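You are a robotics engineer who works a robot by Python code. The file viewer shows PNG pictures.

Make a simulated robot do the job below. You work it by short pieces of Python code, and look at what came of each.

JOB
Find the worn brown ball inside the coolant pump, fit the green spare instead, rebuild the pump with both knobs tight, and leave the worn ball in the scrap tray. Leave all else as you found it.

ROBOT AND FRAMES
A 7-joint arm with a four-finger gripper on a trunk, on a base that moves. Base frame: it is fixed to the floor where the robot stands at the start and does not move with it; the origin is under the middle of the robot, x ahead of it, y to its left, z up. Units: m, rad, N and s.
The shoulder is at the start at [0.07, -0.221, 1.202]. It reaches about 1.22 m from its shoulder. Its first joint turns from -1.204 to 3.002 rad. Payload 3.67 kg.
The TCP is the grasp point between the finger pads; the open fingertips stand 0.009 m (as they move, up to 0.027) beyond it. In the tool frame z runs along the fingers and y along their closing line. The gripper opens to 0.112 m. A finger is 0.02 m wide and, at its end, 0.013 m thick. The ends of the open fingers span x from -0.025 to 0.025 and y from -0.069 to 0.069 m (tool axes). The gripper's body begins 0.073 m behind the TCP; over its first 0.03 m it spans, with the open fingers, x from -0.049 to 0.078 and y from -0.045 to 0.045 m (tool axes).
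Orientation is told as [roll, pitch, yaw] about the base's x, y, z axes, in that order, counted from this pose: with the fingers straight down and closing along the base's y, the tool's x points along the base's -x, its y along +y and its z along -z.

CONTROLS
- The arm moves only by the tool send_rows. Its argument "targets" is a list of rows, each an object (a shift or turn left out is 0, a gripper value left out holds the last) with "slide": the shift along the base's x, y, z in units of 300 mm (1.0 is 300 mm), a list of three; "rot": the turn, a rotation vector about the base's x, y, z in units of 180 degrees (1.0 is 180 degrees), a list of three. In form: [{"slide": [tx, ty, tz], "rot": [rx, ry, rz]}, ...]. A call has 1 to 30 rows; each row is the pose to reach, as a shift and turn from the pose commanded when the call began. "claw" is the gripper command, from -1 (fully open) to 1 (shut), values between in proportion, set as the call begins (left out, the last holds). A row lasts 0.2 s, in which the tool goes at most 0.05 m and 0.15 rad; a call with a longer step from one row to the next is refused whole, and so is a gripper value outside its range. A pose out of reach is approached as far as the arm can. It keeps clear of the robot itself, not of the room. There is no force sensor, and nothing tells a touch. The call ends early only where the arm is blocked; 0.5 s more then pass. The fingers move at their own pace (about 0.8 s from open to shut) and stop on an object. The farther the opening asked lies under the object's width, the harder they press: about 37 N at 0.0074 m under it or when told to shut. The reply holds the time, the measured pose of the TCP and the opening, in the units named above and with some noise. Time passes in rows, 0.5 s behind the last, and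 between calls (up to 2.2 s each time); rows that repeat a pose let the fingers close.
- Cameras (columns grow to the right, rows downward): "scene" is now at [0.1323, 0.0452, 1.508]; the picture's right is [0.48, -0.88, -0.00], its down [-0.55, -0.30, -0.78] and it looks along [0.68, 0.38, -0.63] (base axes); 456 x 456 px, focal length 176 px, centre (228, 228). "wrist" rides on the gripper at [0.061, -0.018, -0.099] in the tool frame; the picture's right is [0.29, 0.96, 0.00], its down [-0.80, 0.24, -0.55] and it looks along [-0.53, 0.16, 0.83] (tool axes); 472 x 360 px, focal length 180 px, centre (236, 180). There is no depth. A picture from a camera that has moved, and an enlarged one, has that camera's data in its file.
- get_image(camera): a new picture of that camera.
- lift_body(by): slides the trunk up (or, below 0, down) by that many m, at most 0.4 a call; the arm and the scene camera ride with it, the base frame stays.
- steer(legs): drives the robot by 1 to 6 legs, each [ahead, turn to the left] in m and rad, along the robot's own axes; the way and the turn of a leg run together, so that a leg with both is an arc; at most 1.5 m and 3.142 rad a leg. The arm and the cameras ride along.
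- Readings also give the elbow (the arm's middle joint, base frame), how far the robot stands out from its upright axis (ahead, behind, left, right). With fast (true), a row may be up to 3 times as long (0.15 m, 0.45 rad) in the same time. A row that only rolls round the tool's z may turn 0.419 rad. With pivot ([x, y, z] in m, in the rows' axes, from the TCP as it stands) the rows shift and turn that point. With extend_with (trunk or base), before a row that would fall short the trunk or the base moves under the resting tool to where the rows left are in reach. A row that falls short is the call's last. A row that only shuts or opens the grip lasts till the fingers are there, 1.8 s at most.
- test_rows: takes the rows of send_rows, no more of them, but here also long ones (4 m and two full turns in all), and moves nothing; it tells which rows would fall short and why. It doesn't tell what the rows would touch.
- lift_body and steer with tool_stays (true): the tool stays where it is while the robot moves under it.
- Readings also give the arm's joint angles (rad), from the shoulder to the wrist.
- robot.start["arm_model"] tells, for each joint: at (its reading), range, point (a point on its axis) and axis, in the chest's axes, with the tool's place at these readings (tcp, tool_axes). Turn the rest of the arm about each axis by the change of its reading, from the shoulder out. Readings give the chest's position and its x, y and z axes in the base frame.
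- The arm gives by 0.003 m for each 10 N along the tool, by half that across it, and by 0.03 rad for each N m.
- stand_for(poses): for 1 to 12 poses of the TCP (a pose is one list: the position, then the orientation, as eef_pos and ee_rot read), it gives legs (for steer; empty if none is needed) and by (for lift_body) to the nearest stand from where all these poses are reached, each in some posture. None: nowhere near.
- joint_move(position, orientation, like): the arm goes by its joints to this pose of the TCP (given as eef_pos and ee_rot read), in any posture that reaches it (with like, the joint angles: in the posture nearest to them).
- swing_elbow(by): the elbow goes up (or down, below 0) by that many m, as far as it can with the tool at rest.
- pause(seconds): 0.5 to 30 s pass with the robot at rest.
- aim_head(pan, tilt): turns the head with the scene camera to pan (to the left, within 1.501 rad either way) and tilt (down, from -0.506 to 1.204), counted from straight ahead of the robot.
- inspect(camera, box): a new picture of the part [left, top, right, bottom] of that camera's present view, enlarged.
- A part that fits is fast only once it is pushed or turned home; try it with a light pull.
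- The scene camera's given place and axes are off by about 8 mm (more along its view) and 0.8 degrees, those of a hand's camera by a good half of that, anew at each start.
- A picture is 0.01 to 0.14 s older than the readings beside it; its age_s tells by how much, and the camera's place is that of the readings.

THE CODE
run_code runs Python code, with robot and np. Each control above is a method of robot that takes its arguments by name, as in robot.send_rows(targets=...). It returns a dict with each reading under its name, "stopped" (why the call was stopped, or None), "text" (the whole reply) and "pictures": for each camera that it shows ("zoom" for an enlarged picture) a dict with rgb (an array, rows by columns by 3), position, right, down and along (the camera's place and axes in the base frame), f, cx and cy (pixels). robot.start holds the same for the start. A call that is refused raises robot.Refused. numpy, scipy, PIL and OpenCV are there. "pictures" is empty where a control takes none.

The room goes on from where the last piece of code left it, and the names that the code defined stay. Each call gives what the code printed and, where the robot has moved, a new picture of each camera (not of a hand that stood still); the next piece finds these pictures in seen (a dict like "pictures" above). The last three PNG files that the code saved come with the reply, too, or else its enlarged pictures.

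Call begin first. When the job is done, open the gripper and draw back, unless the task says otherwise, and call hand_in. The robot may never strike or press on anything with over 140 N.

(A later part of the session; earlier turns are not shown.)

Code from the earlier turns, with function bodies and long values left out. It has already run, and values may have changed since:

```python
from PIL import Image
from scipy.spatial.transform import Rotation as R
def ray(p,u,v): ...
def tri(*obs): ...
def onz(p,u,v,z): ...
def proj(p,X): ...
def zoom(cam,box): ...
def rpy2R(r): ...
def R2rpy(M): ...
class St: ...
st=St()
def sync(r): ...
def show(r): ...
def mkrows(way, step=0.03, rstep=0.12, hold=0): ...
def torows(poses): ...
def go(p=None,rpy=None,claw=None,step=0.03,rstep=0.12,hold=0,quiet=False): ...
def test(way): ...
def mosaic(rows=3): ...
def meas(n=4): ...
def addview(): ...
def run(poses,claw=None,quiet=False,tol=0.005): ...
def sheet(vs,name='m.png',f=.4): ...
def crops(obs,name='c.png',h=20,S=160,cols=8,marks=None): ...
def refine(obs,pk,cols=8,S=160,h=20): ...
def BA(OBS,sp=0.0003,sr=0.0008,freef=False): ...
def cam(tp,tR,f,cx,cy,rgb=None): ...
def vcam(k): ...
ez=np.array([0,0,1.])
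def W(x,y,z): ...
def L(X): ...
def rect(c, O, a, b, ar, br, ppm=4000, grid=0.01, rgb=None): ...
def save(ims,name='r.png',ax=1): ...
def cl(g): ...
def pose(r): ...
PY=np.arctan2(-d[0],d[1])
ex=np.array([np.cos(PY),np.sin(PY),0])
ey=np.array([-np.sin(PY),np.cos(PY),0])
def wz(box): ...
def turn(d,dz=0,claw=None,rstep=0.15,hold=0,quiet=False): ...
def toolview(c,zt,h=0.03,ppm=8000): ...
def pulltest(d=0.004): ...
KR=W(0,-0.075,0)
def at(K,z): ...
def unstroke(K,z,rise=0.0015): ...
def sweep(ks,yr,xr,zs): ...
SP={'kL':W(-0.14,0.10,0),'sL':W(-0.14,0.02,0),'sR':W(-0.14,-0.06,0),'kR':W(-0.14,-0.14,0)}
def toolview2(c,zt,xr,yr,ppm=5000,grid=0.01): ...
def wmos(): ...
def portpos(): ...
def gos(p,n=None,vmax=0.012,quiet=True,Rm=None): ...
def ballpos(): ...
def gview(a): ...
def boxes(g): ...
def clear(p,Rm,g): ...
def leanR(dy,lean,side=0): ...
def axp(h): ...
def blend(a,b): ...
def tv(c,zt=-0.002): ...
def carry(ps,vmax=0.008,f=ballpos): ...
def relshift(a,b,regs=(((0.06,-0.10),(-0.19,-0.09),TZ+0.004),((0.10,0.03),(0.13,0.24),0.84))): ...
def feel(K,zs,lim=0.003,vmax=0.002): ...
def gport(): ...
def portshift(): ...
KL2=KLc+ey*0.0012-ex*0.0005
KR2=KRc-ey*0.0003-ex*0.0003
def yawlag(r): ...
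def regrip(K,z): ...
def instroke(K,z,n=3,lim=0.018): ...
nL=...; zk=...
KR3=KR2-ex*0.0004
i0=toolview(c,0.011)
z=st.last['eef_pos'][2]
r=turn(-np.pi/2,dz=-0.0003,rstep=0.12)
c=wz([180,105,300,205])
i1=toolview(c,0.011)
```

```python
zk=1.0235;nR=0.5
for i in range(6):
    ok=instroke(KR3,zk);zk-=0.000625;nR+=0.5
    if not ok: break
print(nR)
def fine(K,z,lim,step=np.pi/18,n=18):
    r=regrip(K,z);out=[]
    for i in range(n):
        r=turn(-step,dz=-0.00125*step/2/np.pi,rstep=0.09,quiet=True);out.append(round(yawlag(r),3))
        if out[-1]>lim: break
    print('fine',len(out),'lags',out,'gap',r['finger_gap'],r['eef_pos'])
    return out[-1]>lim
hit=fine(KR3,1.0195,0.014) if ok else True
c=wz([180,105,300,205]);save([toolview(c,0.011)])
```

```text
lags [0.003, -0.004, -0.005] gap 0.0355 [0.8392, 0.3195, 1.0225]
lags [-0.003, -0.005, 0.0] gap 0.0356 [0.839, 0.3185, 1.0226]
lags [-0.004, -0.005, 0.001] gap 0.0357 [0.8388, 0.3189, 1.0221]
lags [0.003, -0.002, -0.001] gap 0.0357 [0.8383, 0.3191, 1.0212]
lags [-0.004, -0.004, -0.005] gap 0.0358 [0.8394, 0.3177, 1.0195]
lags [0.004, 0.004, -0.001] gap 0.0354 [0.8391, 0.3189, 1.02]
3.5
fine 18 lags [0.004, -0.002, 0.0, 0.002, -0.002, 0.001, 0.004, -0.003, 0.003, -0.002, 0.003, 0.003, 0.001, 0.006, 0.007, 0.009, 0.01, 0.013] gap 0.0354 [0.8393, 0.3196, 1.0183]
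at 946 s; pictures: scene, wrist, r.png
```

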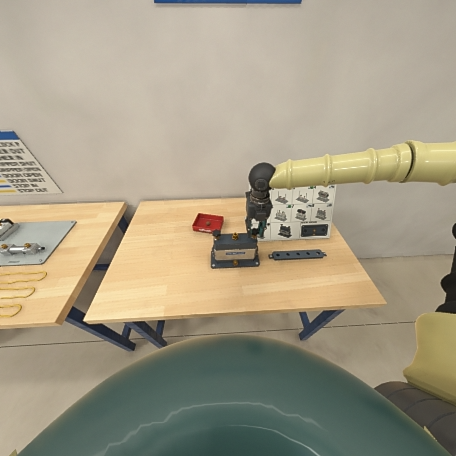

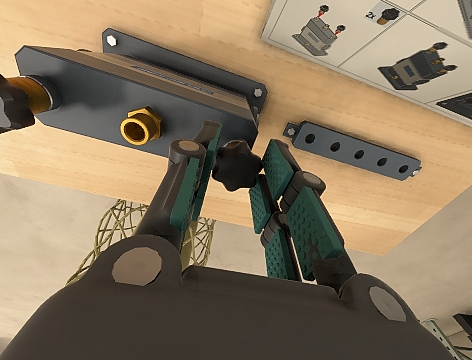

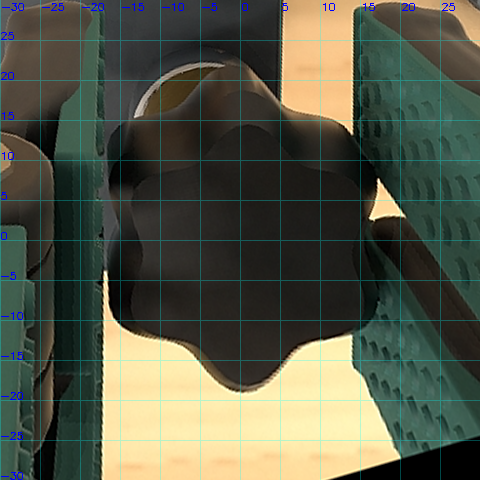

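```python
def tighten(lim=0.032,step=0.035,n=25):
    out=[];y0=st.last['ee_rot'][2]
    for i in range(n):
        r=turn(-step,rstep=0.035,hold=1,quiet=True);out.append(round(yawlag(r),3))
        if out[-1]>lim: break
    print('steps',len(out),'lags',out,'gap',r['finger_gap'],r['eef_pos'],'yaw',y0,r['ee_rot'][2])
i0=toolview(c,0.0095)
tighten(n=8)
c=wz([180,105,300,205]);save([i0,toolview(c,0.0095),blend(i0,toolview(c,0.0095))])
```

```text
steps 8 lags [0.008, 0.006, 0.009, 0.006, 0.012, 0.009, 0.007, 0.01] gap 0.0354 [0.8392, 0.3198, 1.0185] yaw -3.075 2.925
at 950 s; pictures: scene, wrist, r.png
```

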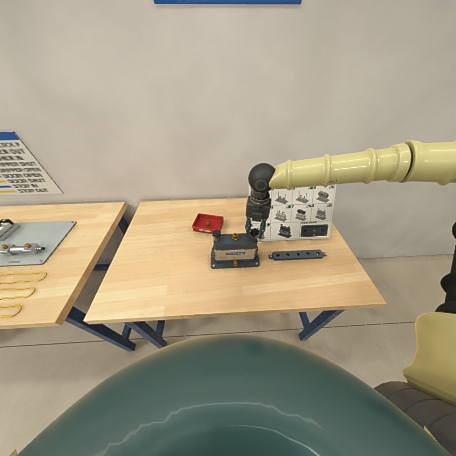

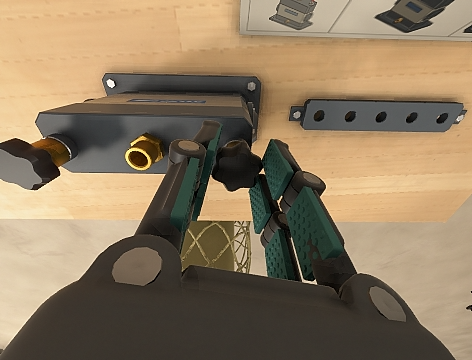

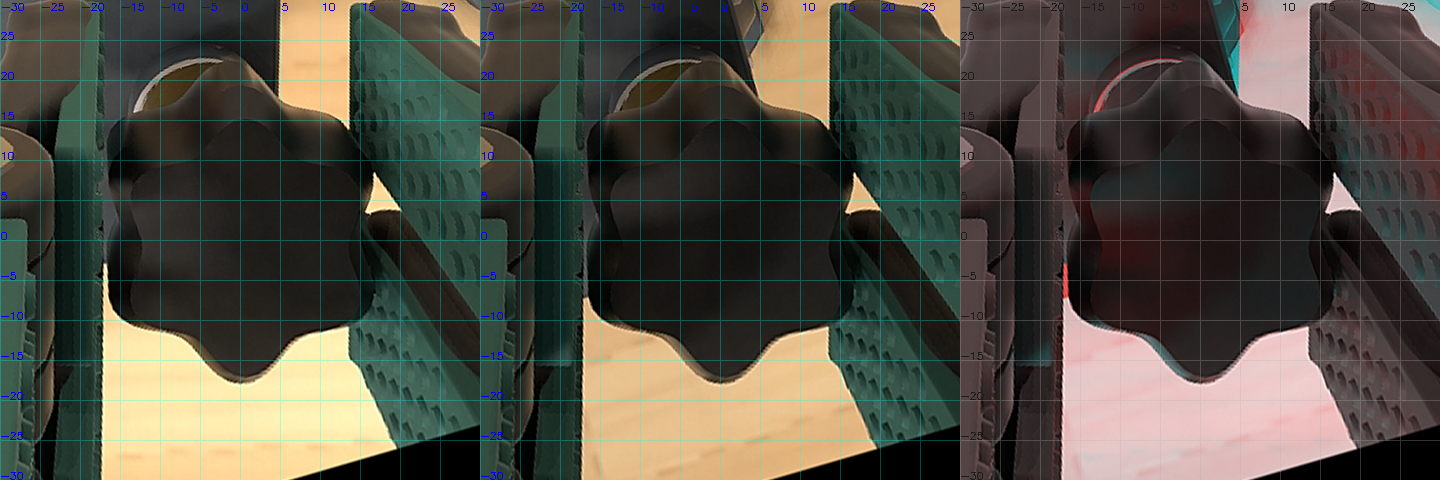

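```python
ims=[]
for k in range(3):
    tighten(lim=0.028,step=0.05,n=5)
    c=wz([180,105,300,205]);ims.append(blend(i0,toolview(c,0.0095)))
    if yawlag(st.last)>0.028: break
print(st.last['joint angles'])
save(ims)
```

```text
steps 5 lags [0.009, 0.008, 0.011, 0.012, 0.014] gap 0.0354 [0.8391, 0.3196, 1.0184] yaw 2.925 2.679
steps 5 lags [0.014, 0.012, 0.014, 0.014, 0.012] gap 0.0354 [0.839, 0.3194, 1.0184] yaw 2.679 2.427
steps 5 lags [0.014, 0.013, 0.019, 0.014, 0.016] gap 0.0354 [0.8388, 0.3188, 1.0179] yaw 2.427 2.181
[2.004, 0.756, 1.103, 2.122, 1.751, 1.285, 2.274]
at 961 s; pictures: scene, wrist, r.png
```

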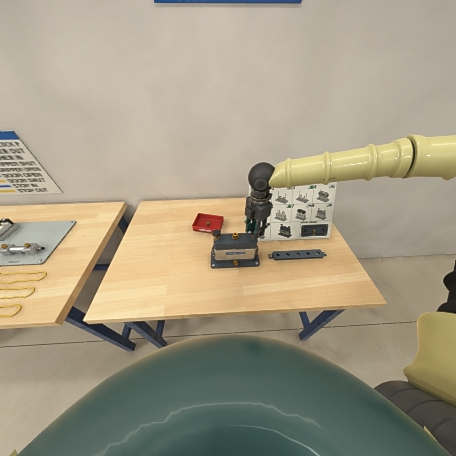

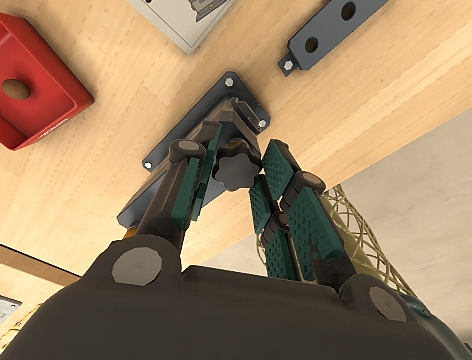

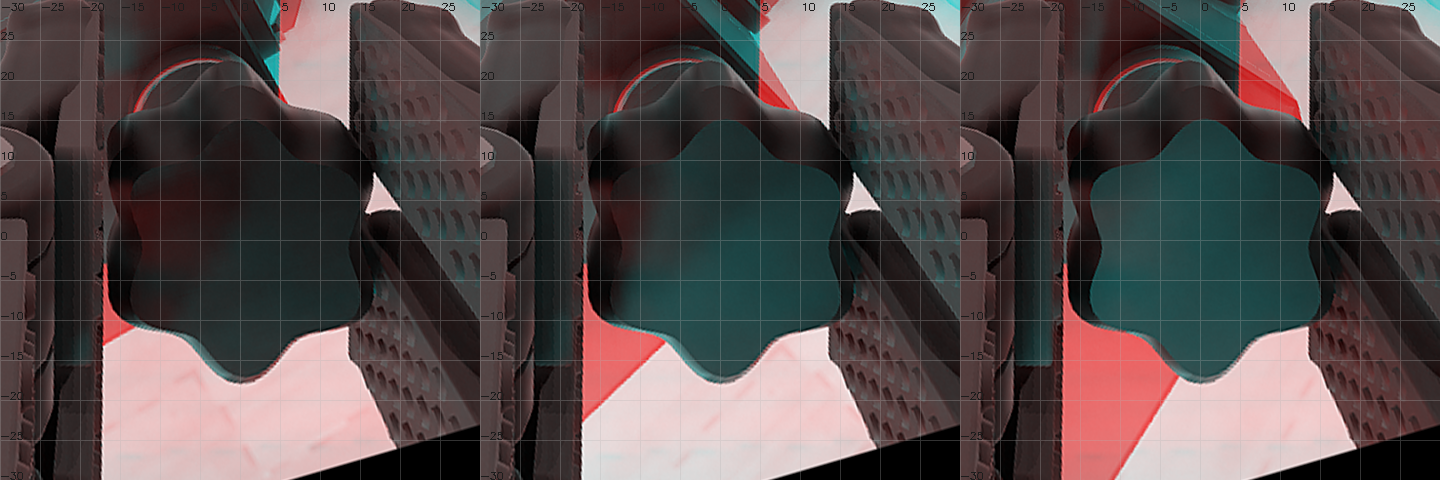

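```python
r=regrip(KR3,1.0185)
c=wz([180,105,300,205]);i0=toolview(c,0.0105)
ims=[]
for k in range(4):
    tighten(lim=0.030,step=0.05,n=6)
    c=wz([180,105,300,205]);ims.append(blend(i0,toolview(c,0.0105)))
    if yawlag(st.last)>0.030: break
save(ims)
```

```text
steps 6 lags [0.018, 0.018, 0.021, 0.015, 0.023, 0.021] gap 0.0357 [0.8378, 0.3202, 1.0194] yaw 0.057 -0.226
steps 6 lags [0.019, 0.026, 0.022, 0.021, 0.021, 0.021] gap 0.0357 [0.8372, 0.3202, 1.0186] yaw -0.226 -0.526
steps 6 lags [0.021, 0.026, 0.022, 0.028, 0.026, 0.024] gap 0.0357 [0.8376, 0.3213, 1.018] yaw -0.526 -0.823
steps 2 lags [0.03, 0.032] gap 0.0357 [0.8377, 0.3215, 1.018] yaw -0.823 -0.915
at 981 s; pictures: scene, wrist, r.png
```

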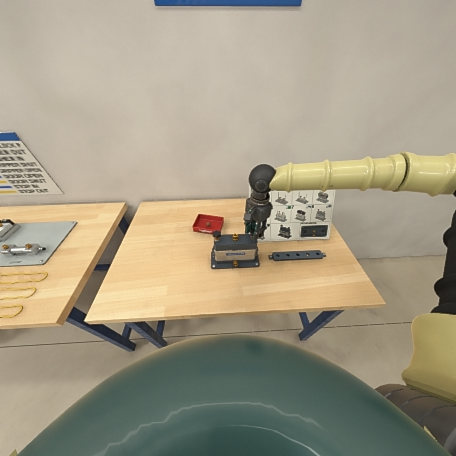

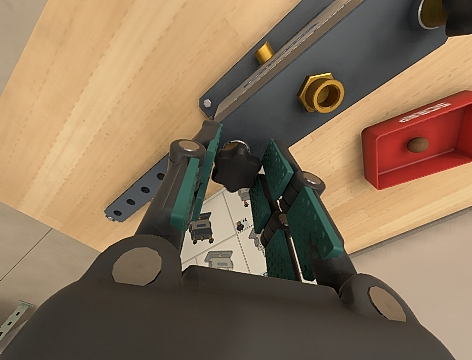

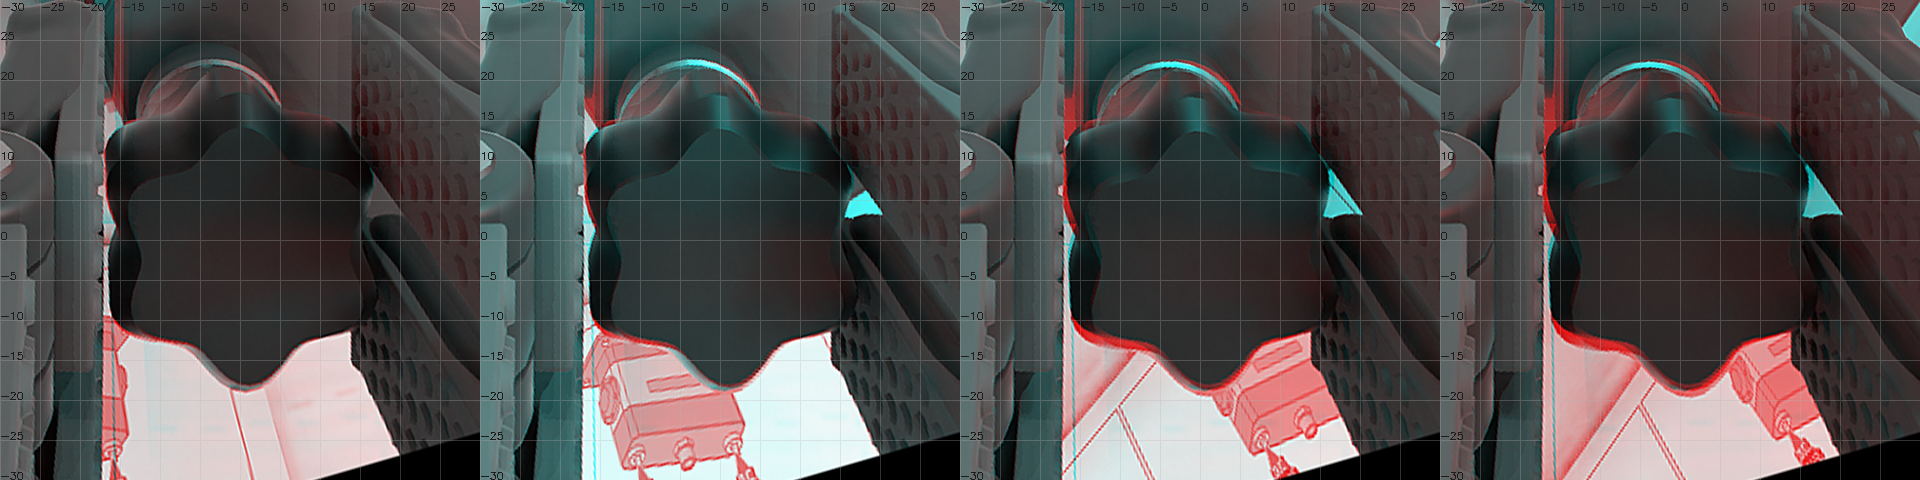

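```python
def kview(c,K): return rect(c,at(K,1.0075),ey,ex,(0.03,-0.03),(-0.03,0.03),ppm=7000,grid=0.005)
a0=kview(c,KR)
turn(0.028,rstep=0.03,hold=1)
go(claw=cl(0.055),hold=4,quiet=True);st.last=robot.pause(seconds=2)
c=wz([180,105,300,205]);a1=kview(c,KR)
gos(at(KR3,1.07),vmax=0.015)
go(at(KL2,1.07),[0,0,PY],quiet=True)
gos(at(KL2,1.0195),vmax=0.012)
hit=fine(KL2,1.0195,0.026)
save([a0,a1,blend(a0,a1)])
```

```text
t 982.0 pos [0.8377, 0.3215, 1.018] rot [0.002, 0.008, -0.923] gap 0.0357 stop None q [1.864, 0.798, 1.258, 2.121, 1.7, 1.374, -0.897]
   err [-0.7  2.8 -0.5] mm [ 0.008  0.003 -0.004]
fine 18 lags [0.003, 0.005, 0.001, 0.005, 0.001, 0.002, 0.002, 0.006, 0.006, 0.006, -0.0, 0.001, 0.004, 0.004, 0.004, 0.011, 0.013, 0.005] gap 0.0356 [0.8292, 0.4718, 1.0196]
at 1008 s; pictures: scene, wrist, r.png
```

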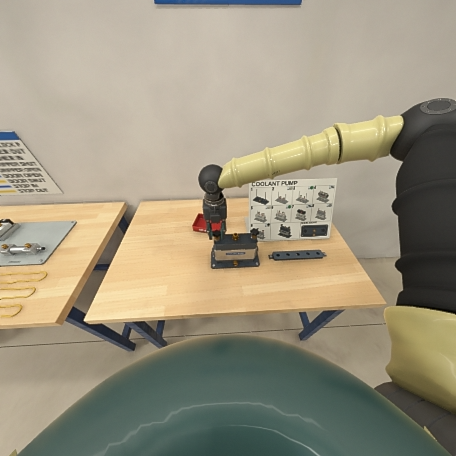

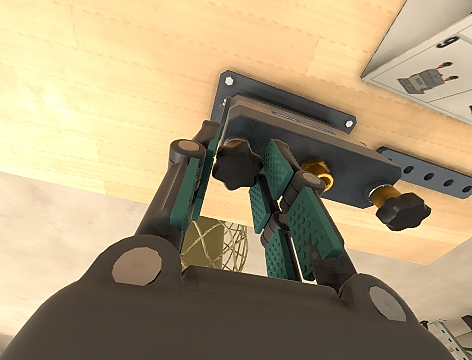

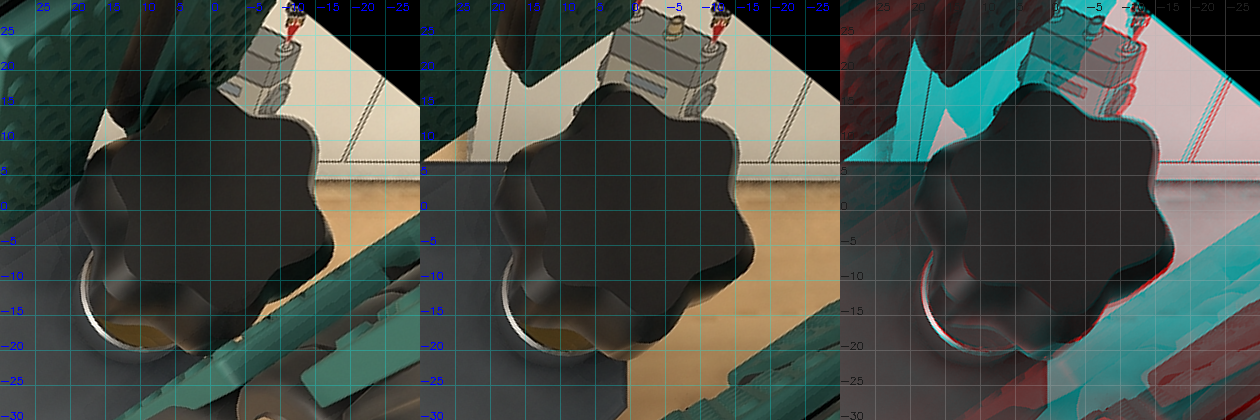

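```python
r=regrip(KL2,1.0187)
c=wz([180,105,300,205]);i0=toolview(c,0.0105)
ims=[];tot=0
for k in range(8):
    out=[]
    for i in range(5):
        r=turn(-0.06,rstep=0.03,hold=1,quiet=True);out.append(round(yawlag(r),3));tot+=0.06
    print(round(tot,2),out,r['finger_gap'],r['eef_pos'])
    if k%2==1: c=wz([180,105,300,205]);ims.append(blend(i0,toolview(c,0.0105)))
    if np.mean(out[-3:])>0.027: break
c=wz([180,105,300,205]);ims.append(blend(i0,toolview(c,0.0105)))
save(ims[-4:])
```

```text
0.3 [0.01, 0.011, 0.01, 0.013, 0.013] 0.0354 [0.829, 0.4718, 1.0204]
0.6 [0.013, 0.011, 0.015, 0.015, 0.016] 0.0354 [0.829, 0.4718, 1.0204]
0.9 [0.012, 0.014, 0.016, 0.02, 0.015] 0.0354 [0.829, 0.4718, 1.0203]
1.2 [0.015, 0.022, 0.016, 0.019, 0.017] 0.0354 [0.829, 0.4719, 1.0203]
1.5 [0.017, 0.021, 0.021, 0.019, 0.023] 0.0354 [0.829, 0.4719, 1.0203]
1.8 [0.022, 0.026, 0.022, 0.026, 0.028] 0.0354 [0.8291, 0.4719, 1.0203]
2.1 [0.025, 0.027, 0.031, 0.027, 0.026] 0.0354 [0.8291, 0.4719, 1.0203]
at 1039 s; pictures: scene, wrist, r.png
```

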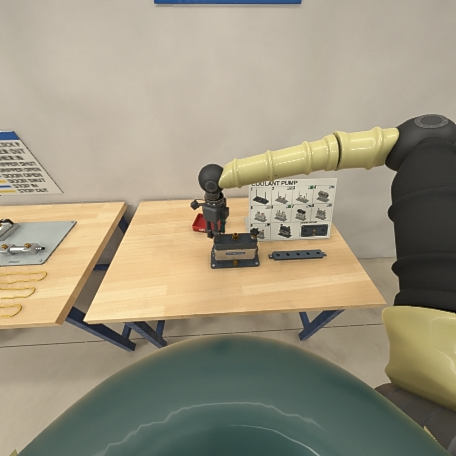

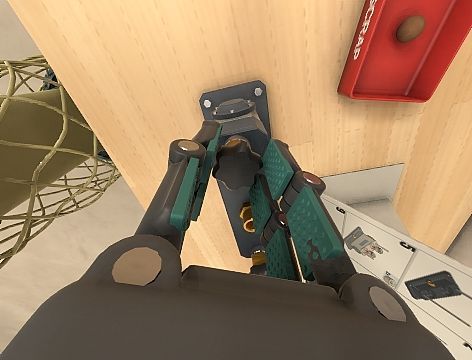

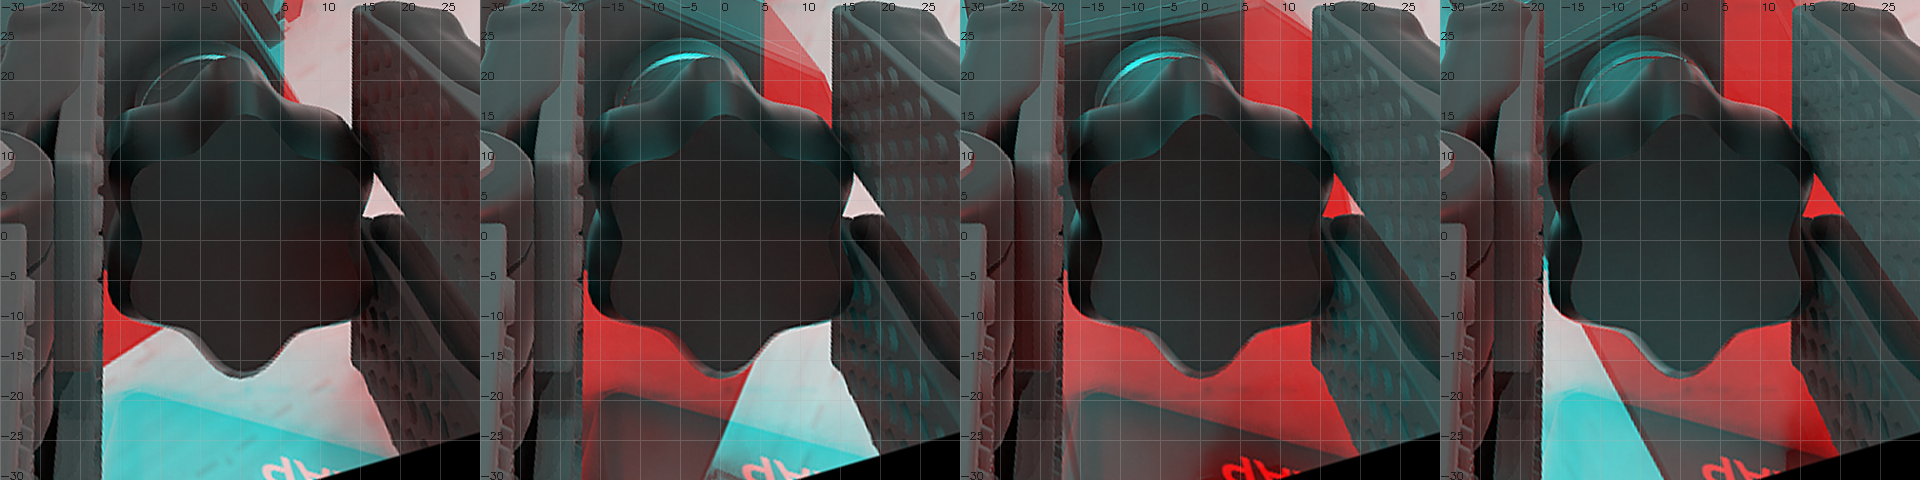

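```python
turn(0.025,rstep=0.03,hold=1,quiet=True)
go(claw=cl(0.055),hold=4,quiet=True)
gos(at(KL2,1.07),vmax=0.015)
go(at(KR3,1.07),[0,0,PY+0.1],quiet=True)
gos(at(KR3,1.0185),vmax=0.012)
r=go(claw=1,hold=4,quiet=True);print(yawlag(r))
out=[]
for i in range(3):
    r=turn(-0.02,rstep=0.02,hold=1,quiet=True);out.append(round(yawlag(r),3))
print('right recheck',out)
turn(max(0.001,out[-1]-0.003),rstep=0.03,hold=1,quiet=True)
go(claw=cl(0.055),hold=4,quiet=True)
gos(at(KR3,1.09),vmax=0.015)
go([0.76,0.40,1.09],[0,0,0],claw=-1,quiet=True)
go([0.74,0.40,1.06],[0,-0.45,0.0],hold=2)
F=wmos()
save([rect(k,W(-0.028,0,0),ey,ez,(0.11,-0.11),(0.825,1.045),ppm=4000) for k in (vcam(9),F)])
```

```text
0.0018899502095455205
right recheck [0.019, 0.022, 0.024]
t 1058.1 pos [0.7388, 0.4017, 1.0613] rot [0.002, -0.447, 0.002] gap 0.1121 stop None q [1.927, 0.637, 1.326, 2.468, 1.297, 1.461, -1.246]
   err [-1.2  1.7  1.3] mm [0.002 0.003 0.003]
at 1058 s; pictures: scene, wrist, r.png
```

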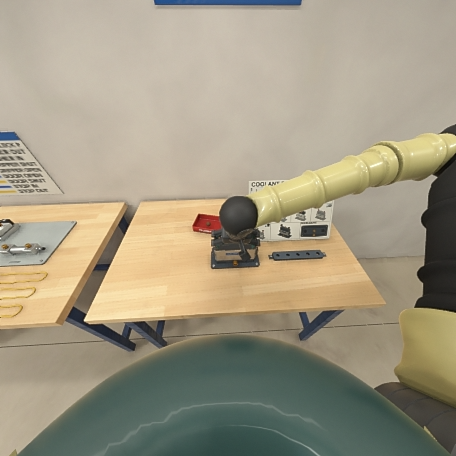

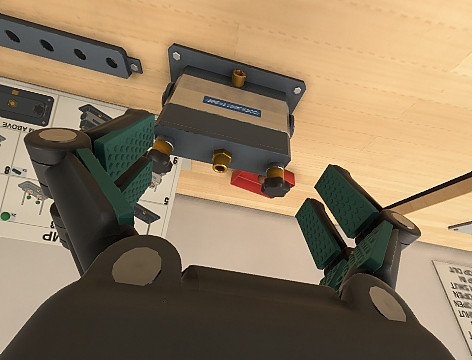

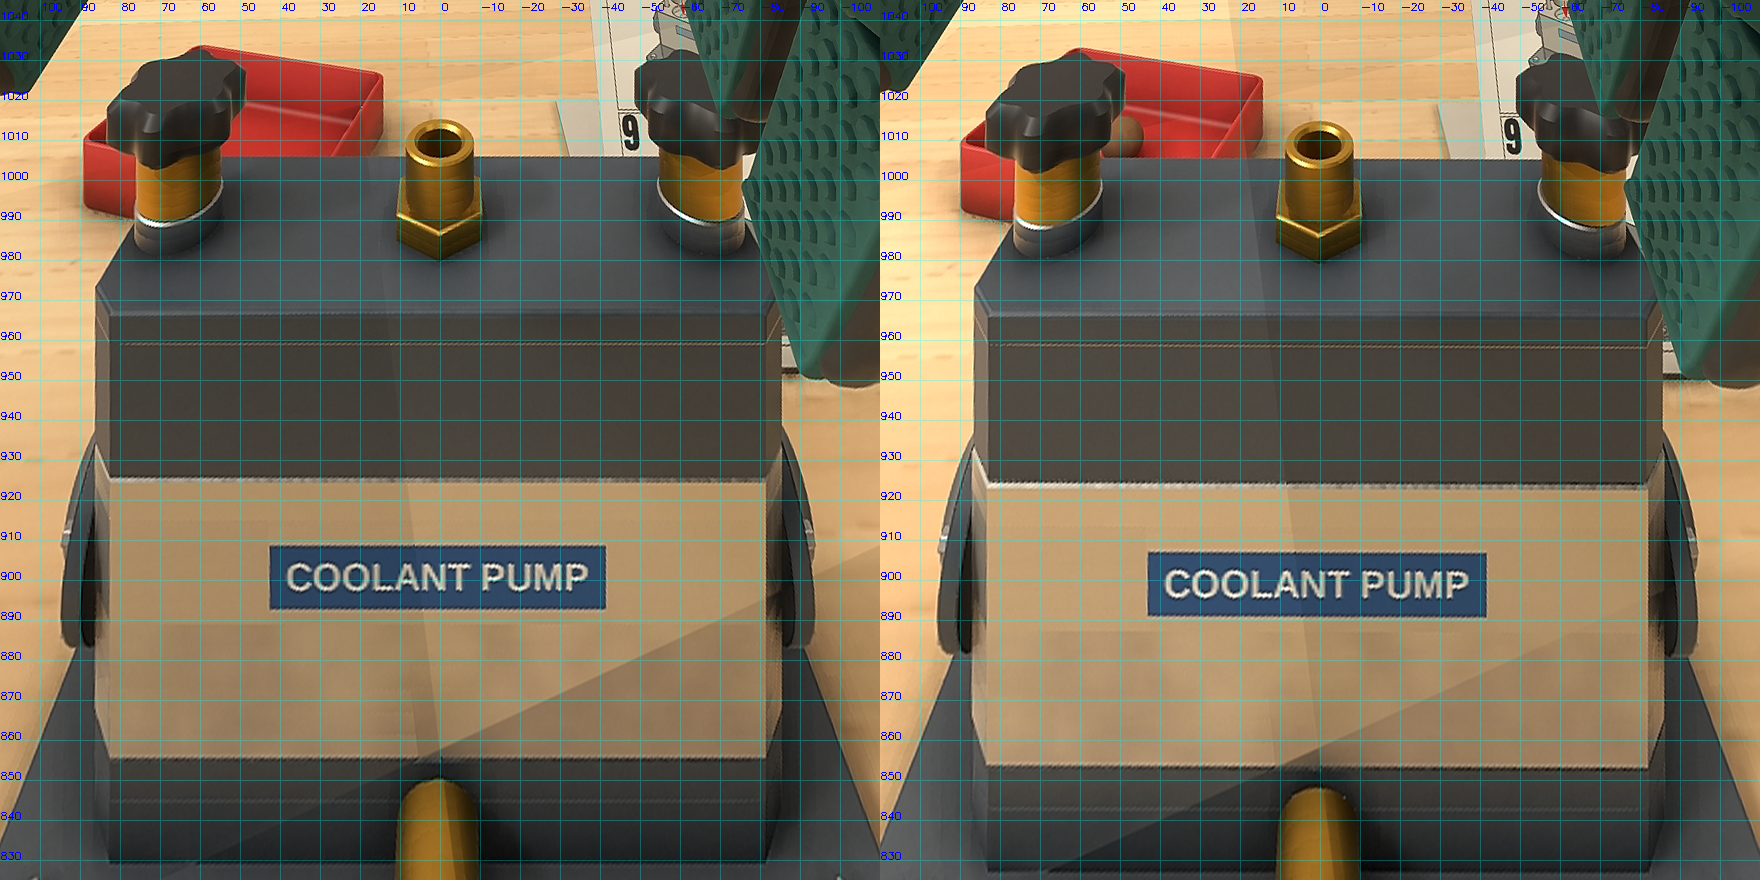

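```python
go([0.73,0.45,1.16],[0,0,PY],quiet=True)
r=go([0.66,0.70,1.17],claw=-1)
st.last=robot.pause(seconds=2)
za=zoom('scene',[185,200,275,290]);zb=zoom('scene',[130,160,350,330])
Image.fromarray(za['rgb']).save('s0.png');Image.fromarray(zb['rgb']).save('s.png')
```

```text
t 1061.8 pos [0.6585, 0.7018, 1.1703] rot [0.002, 0.008, 0.056] gap 0.1121 stop None q [2.0, 0.045, 1.557, 1.904, 1.988, 1.438, -1.325]
   err [-1.5  1.8  0.3] mm [0.002 0.008 0.003]
at 1064 s; pictures: scene, wrist, s0.png, s.png
```

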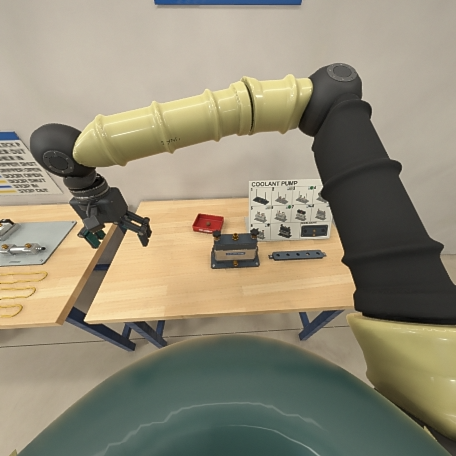

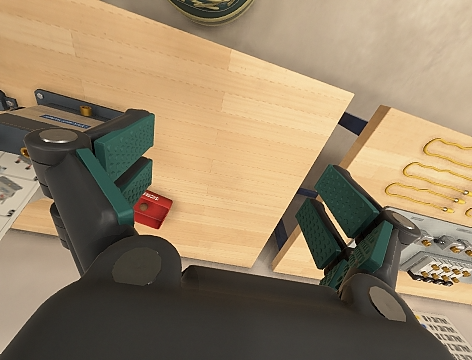

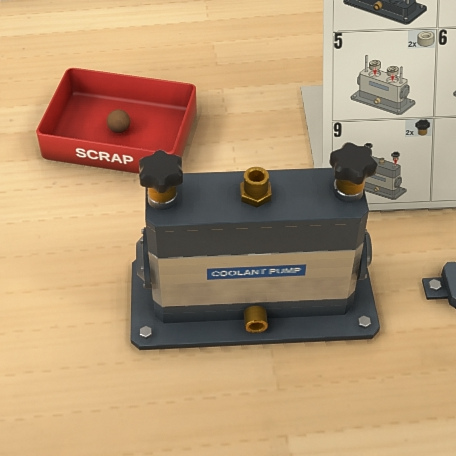

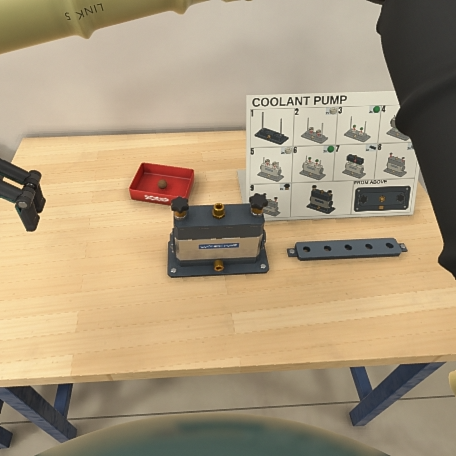

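Request:
hand_in()

```text
Handed in.
```

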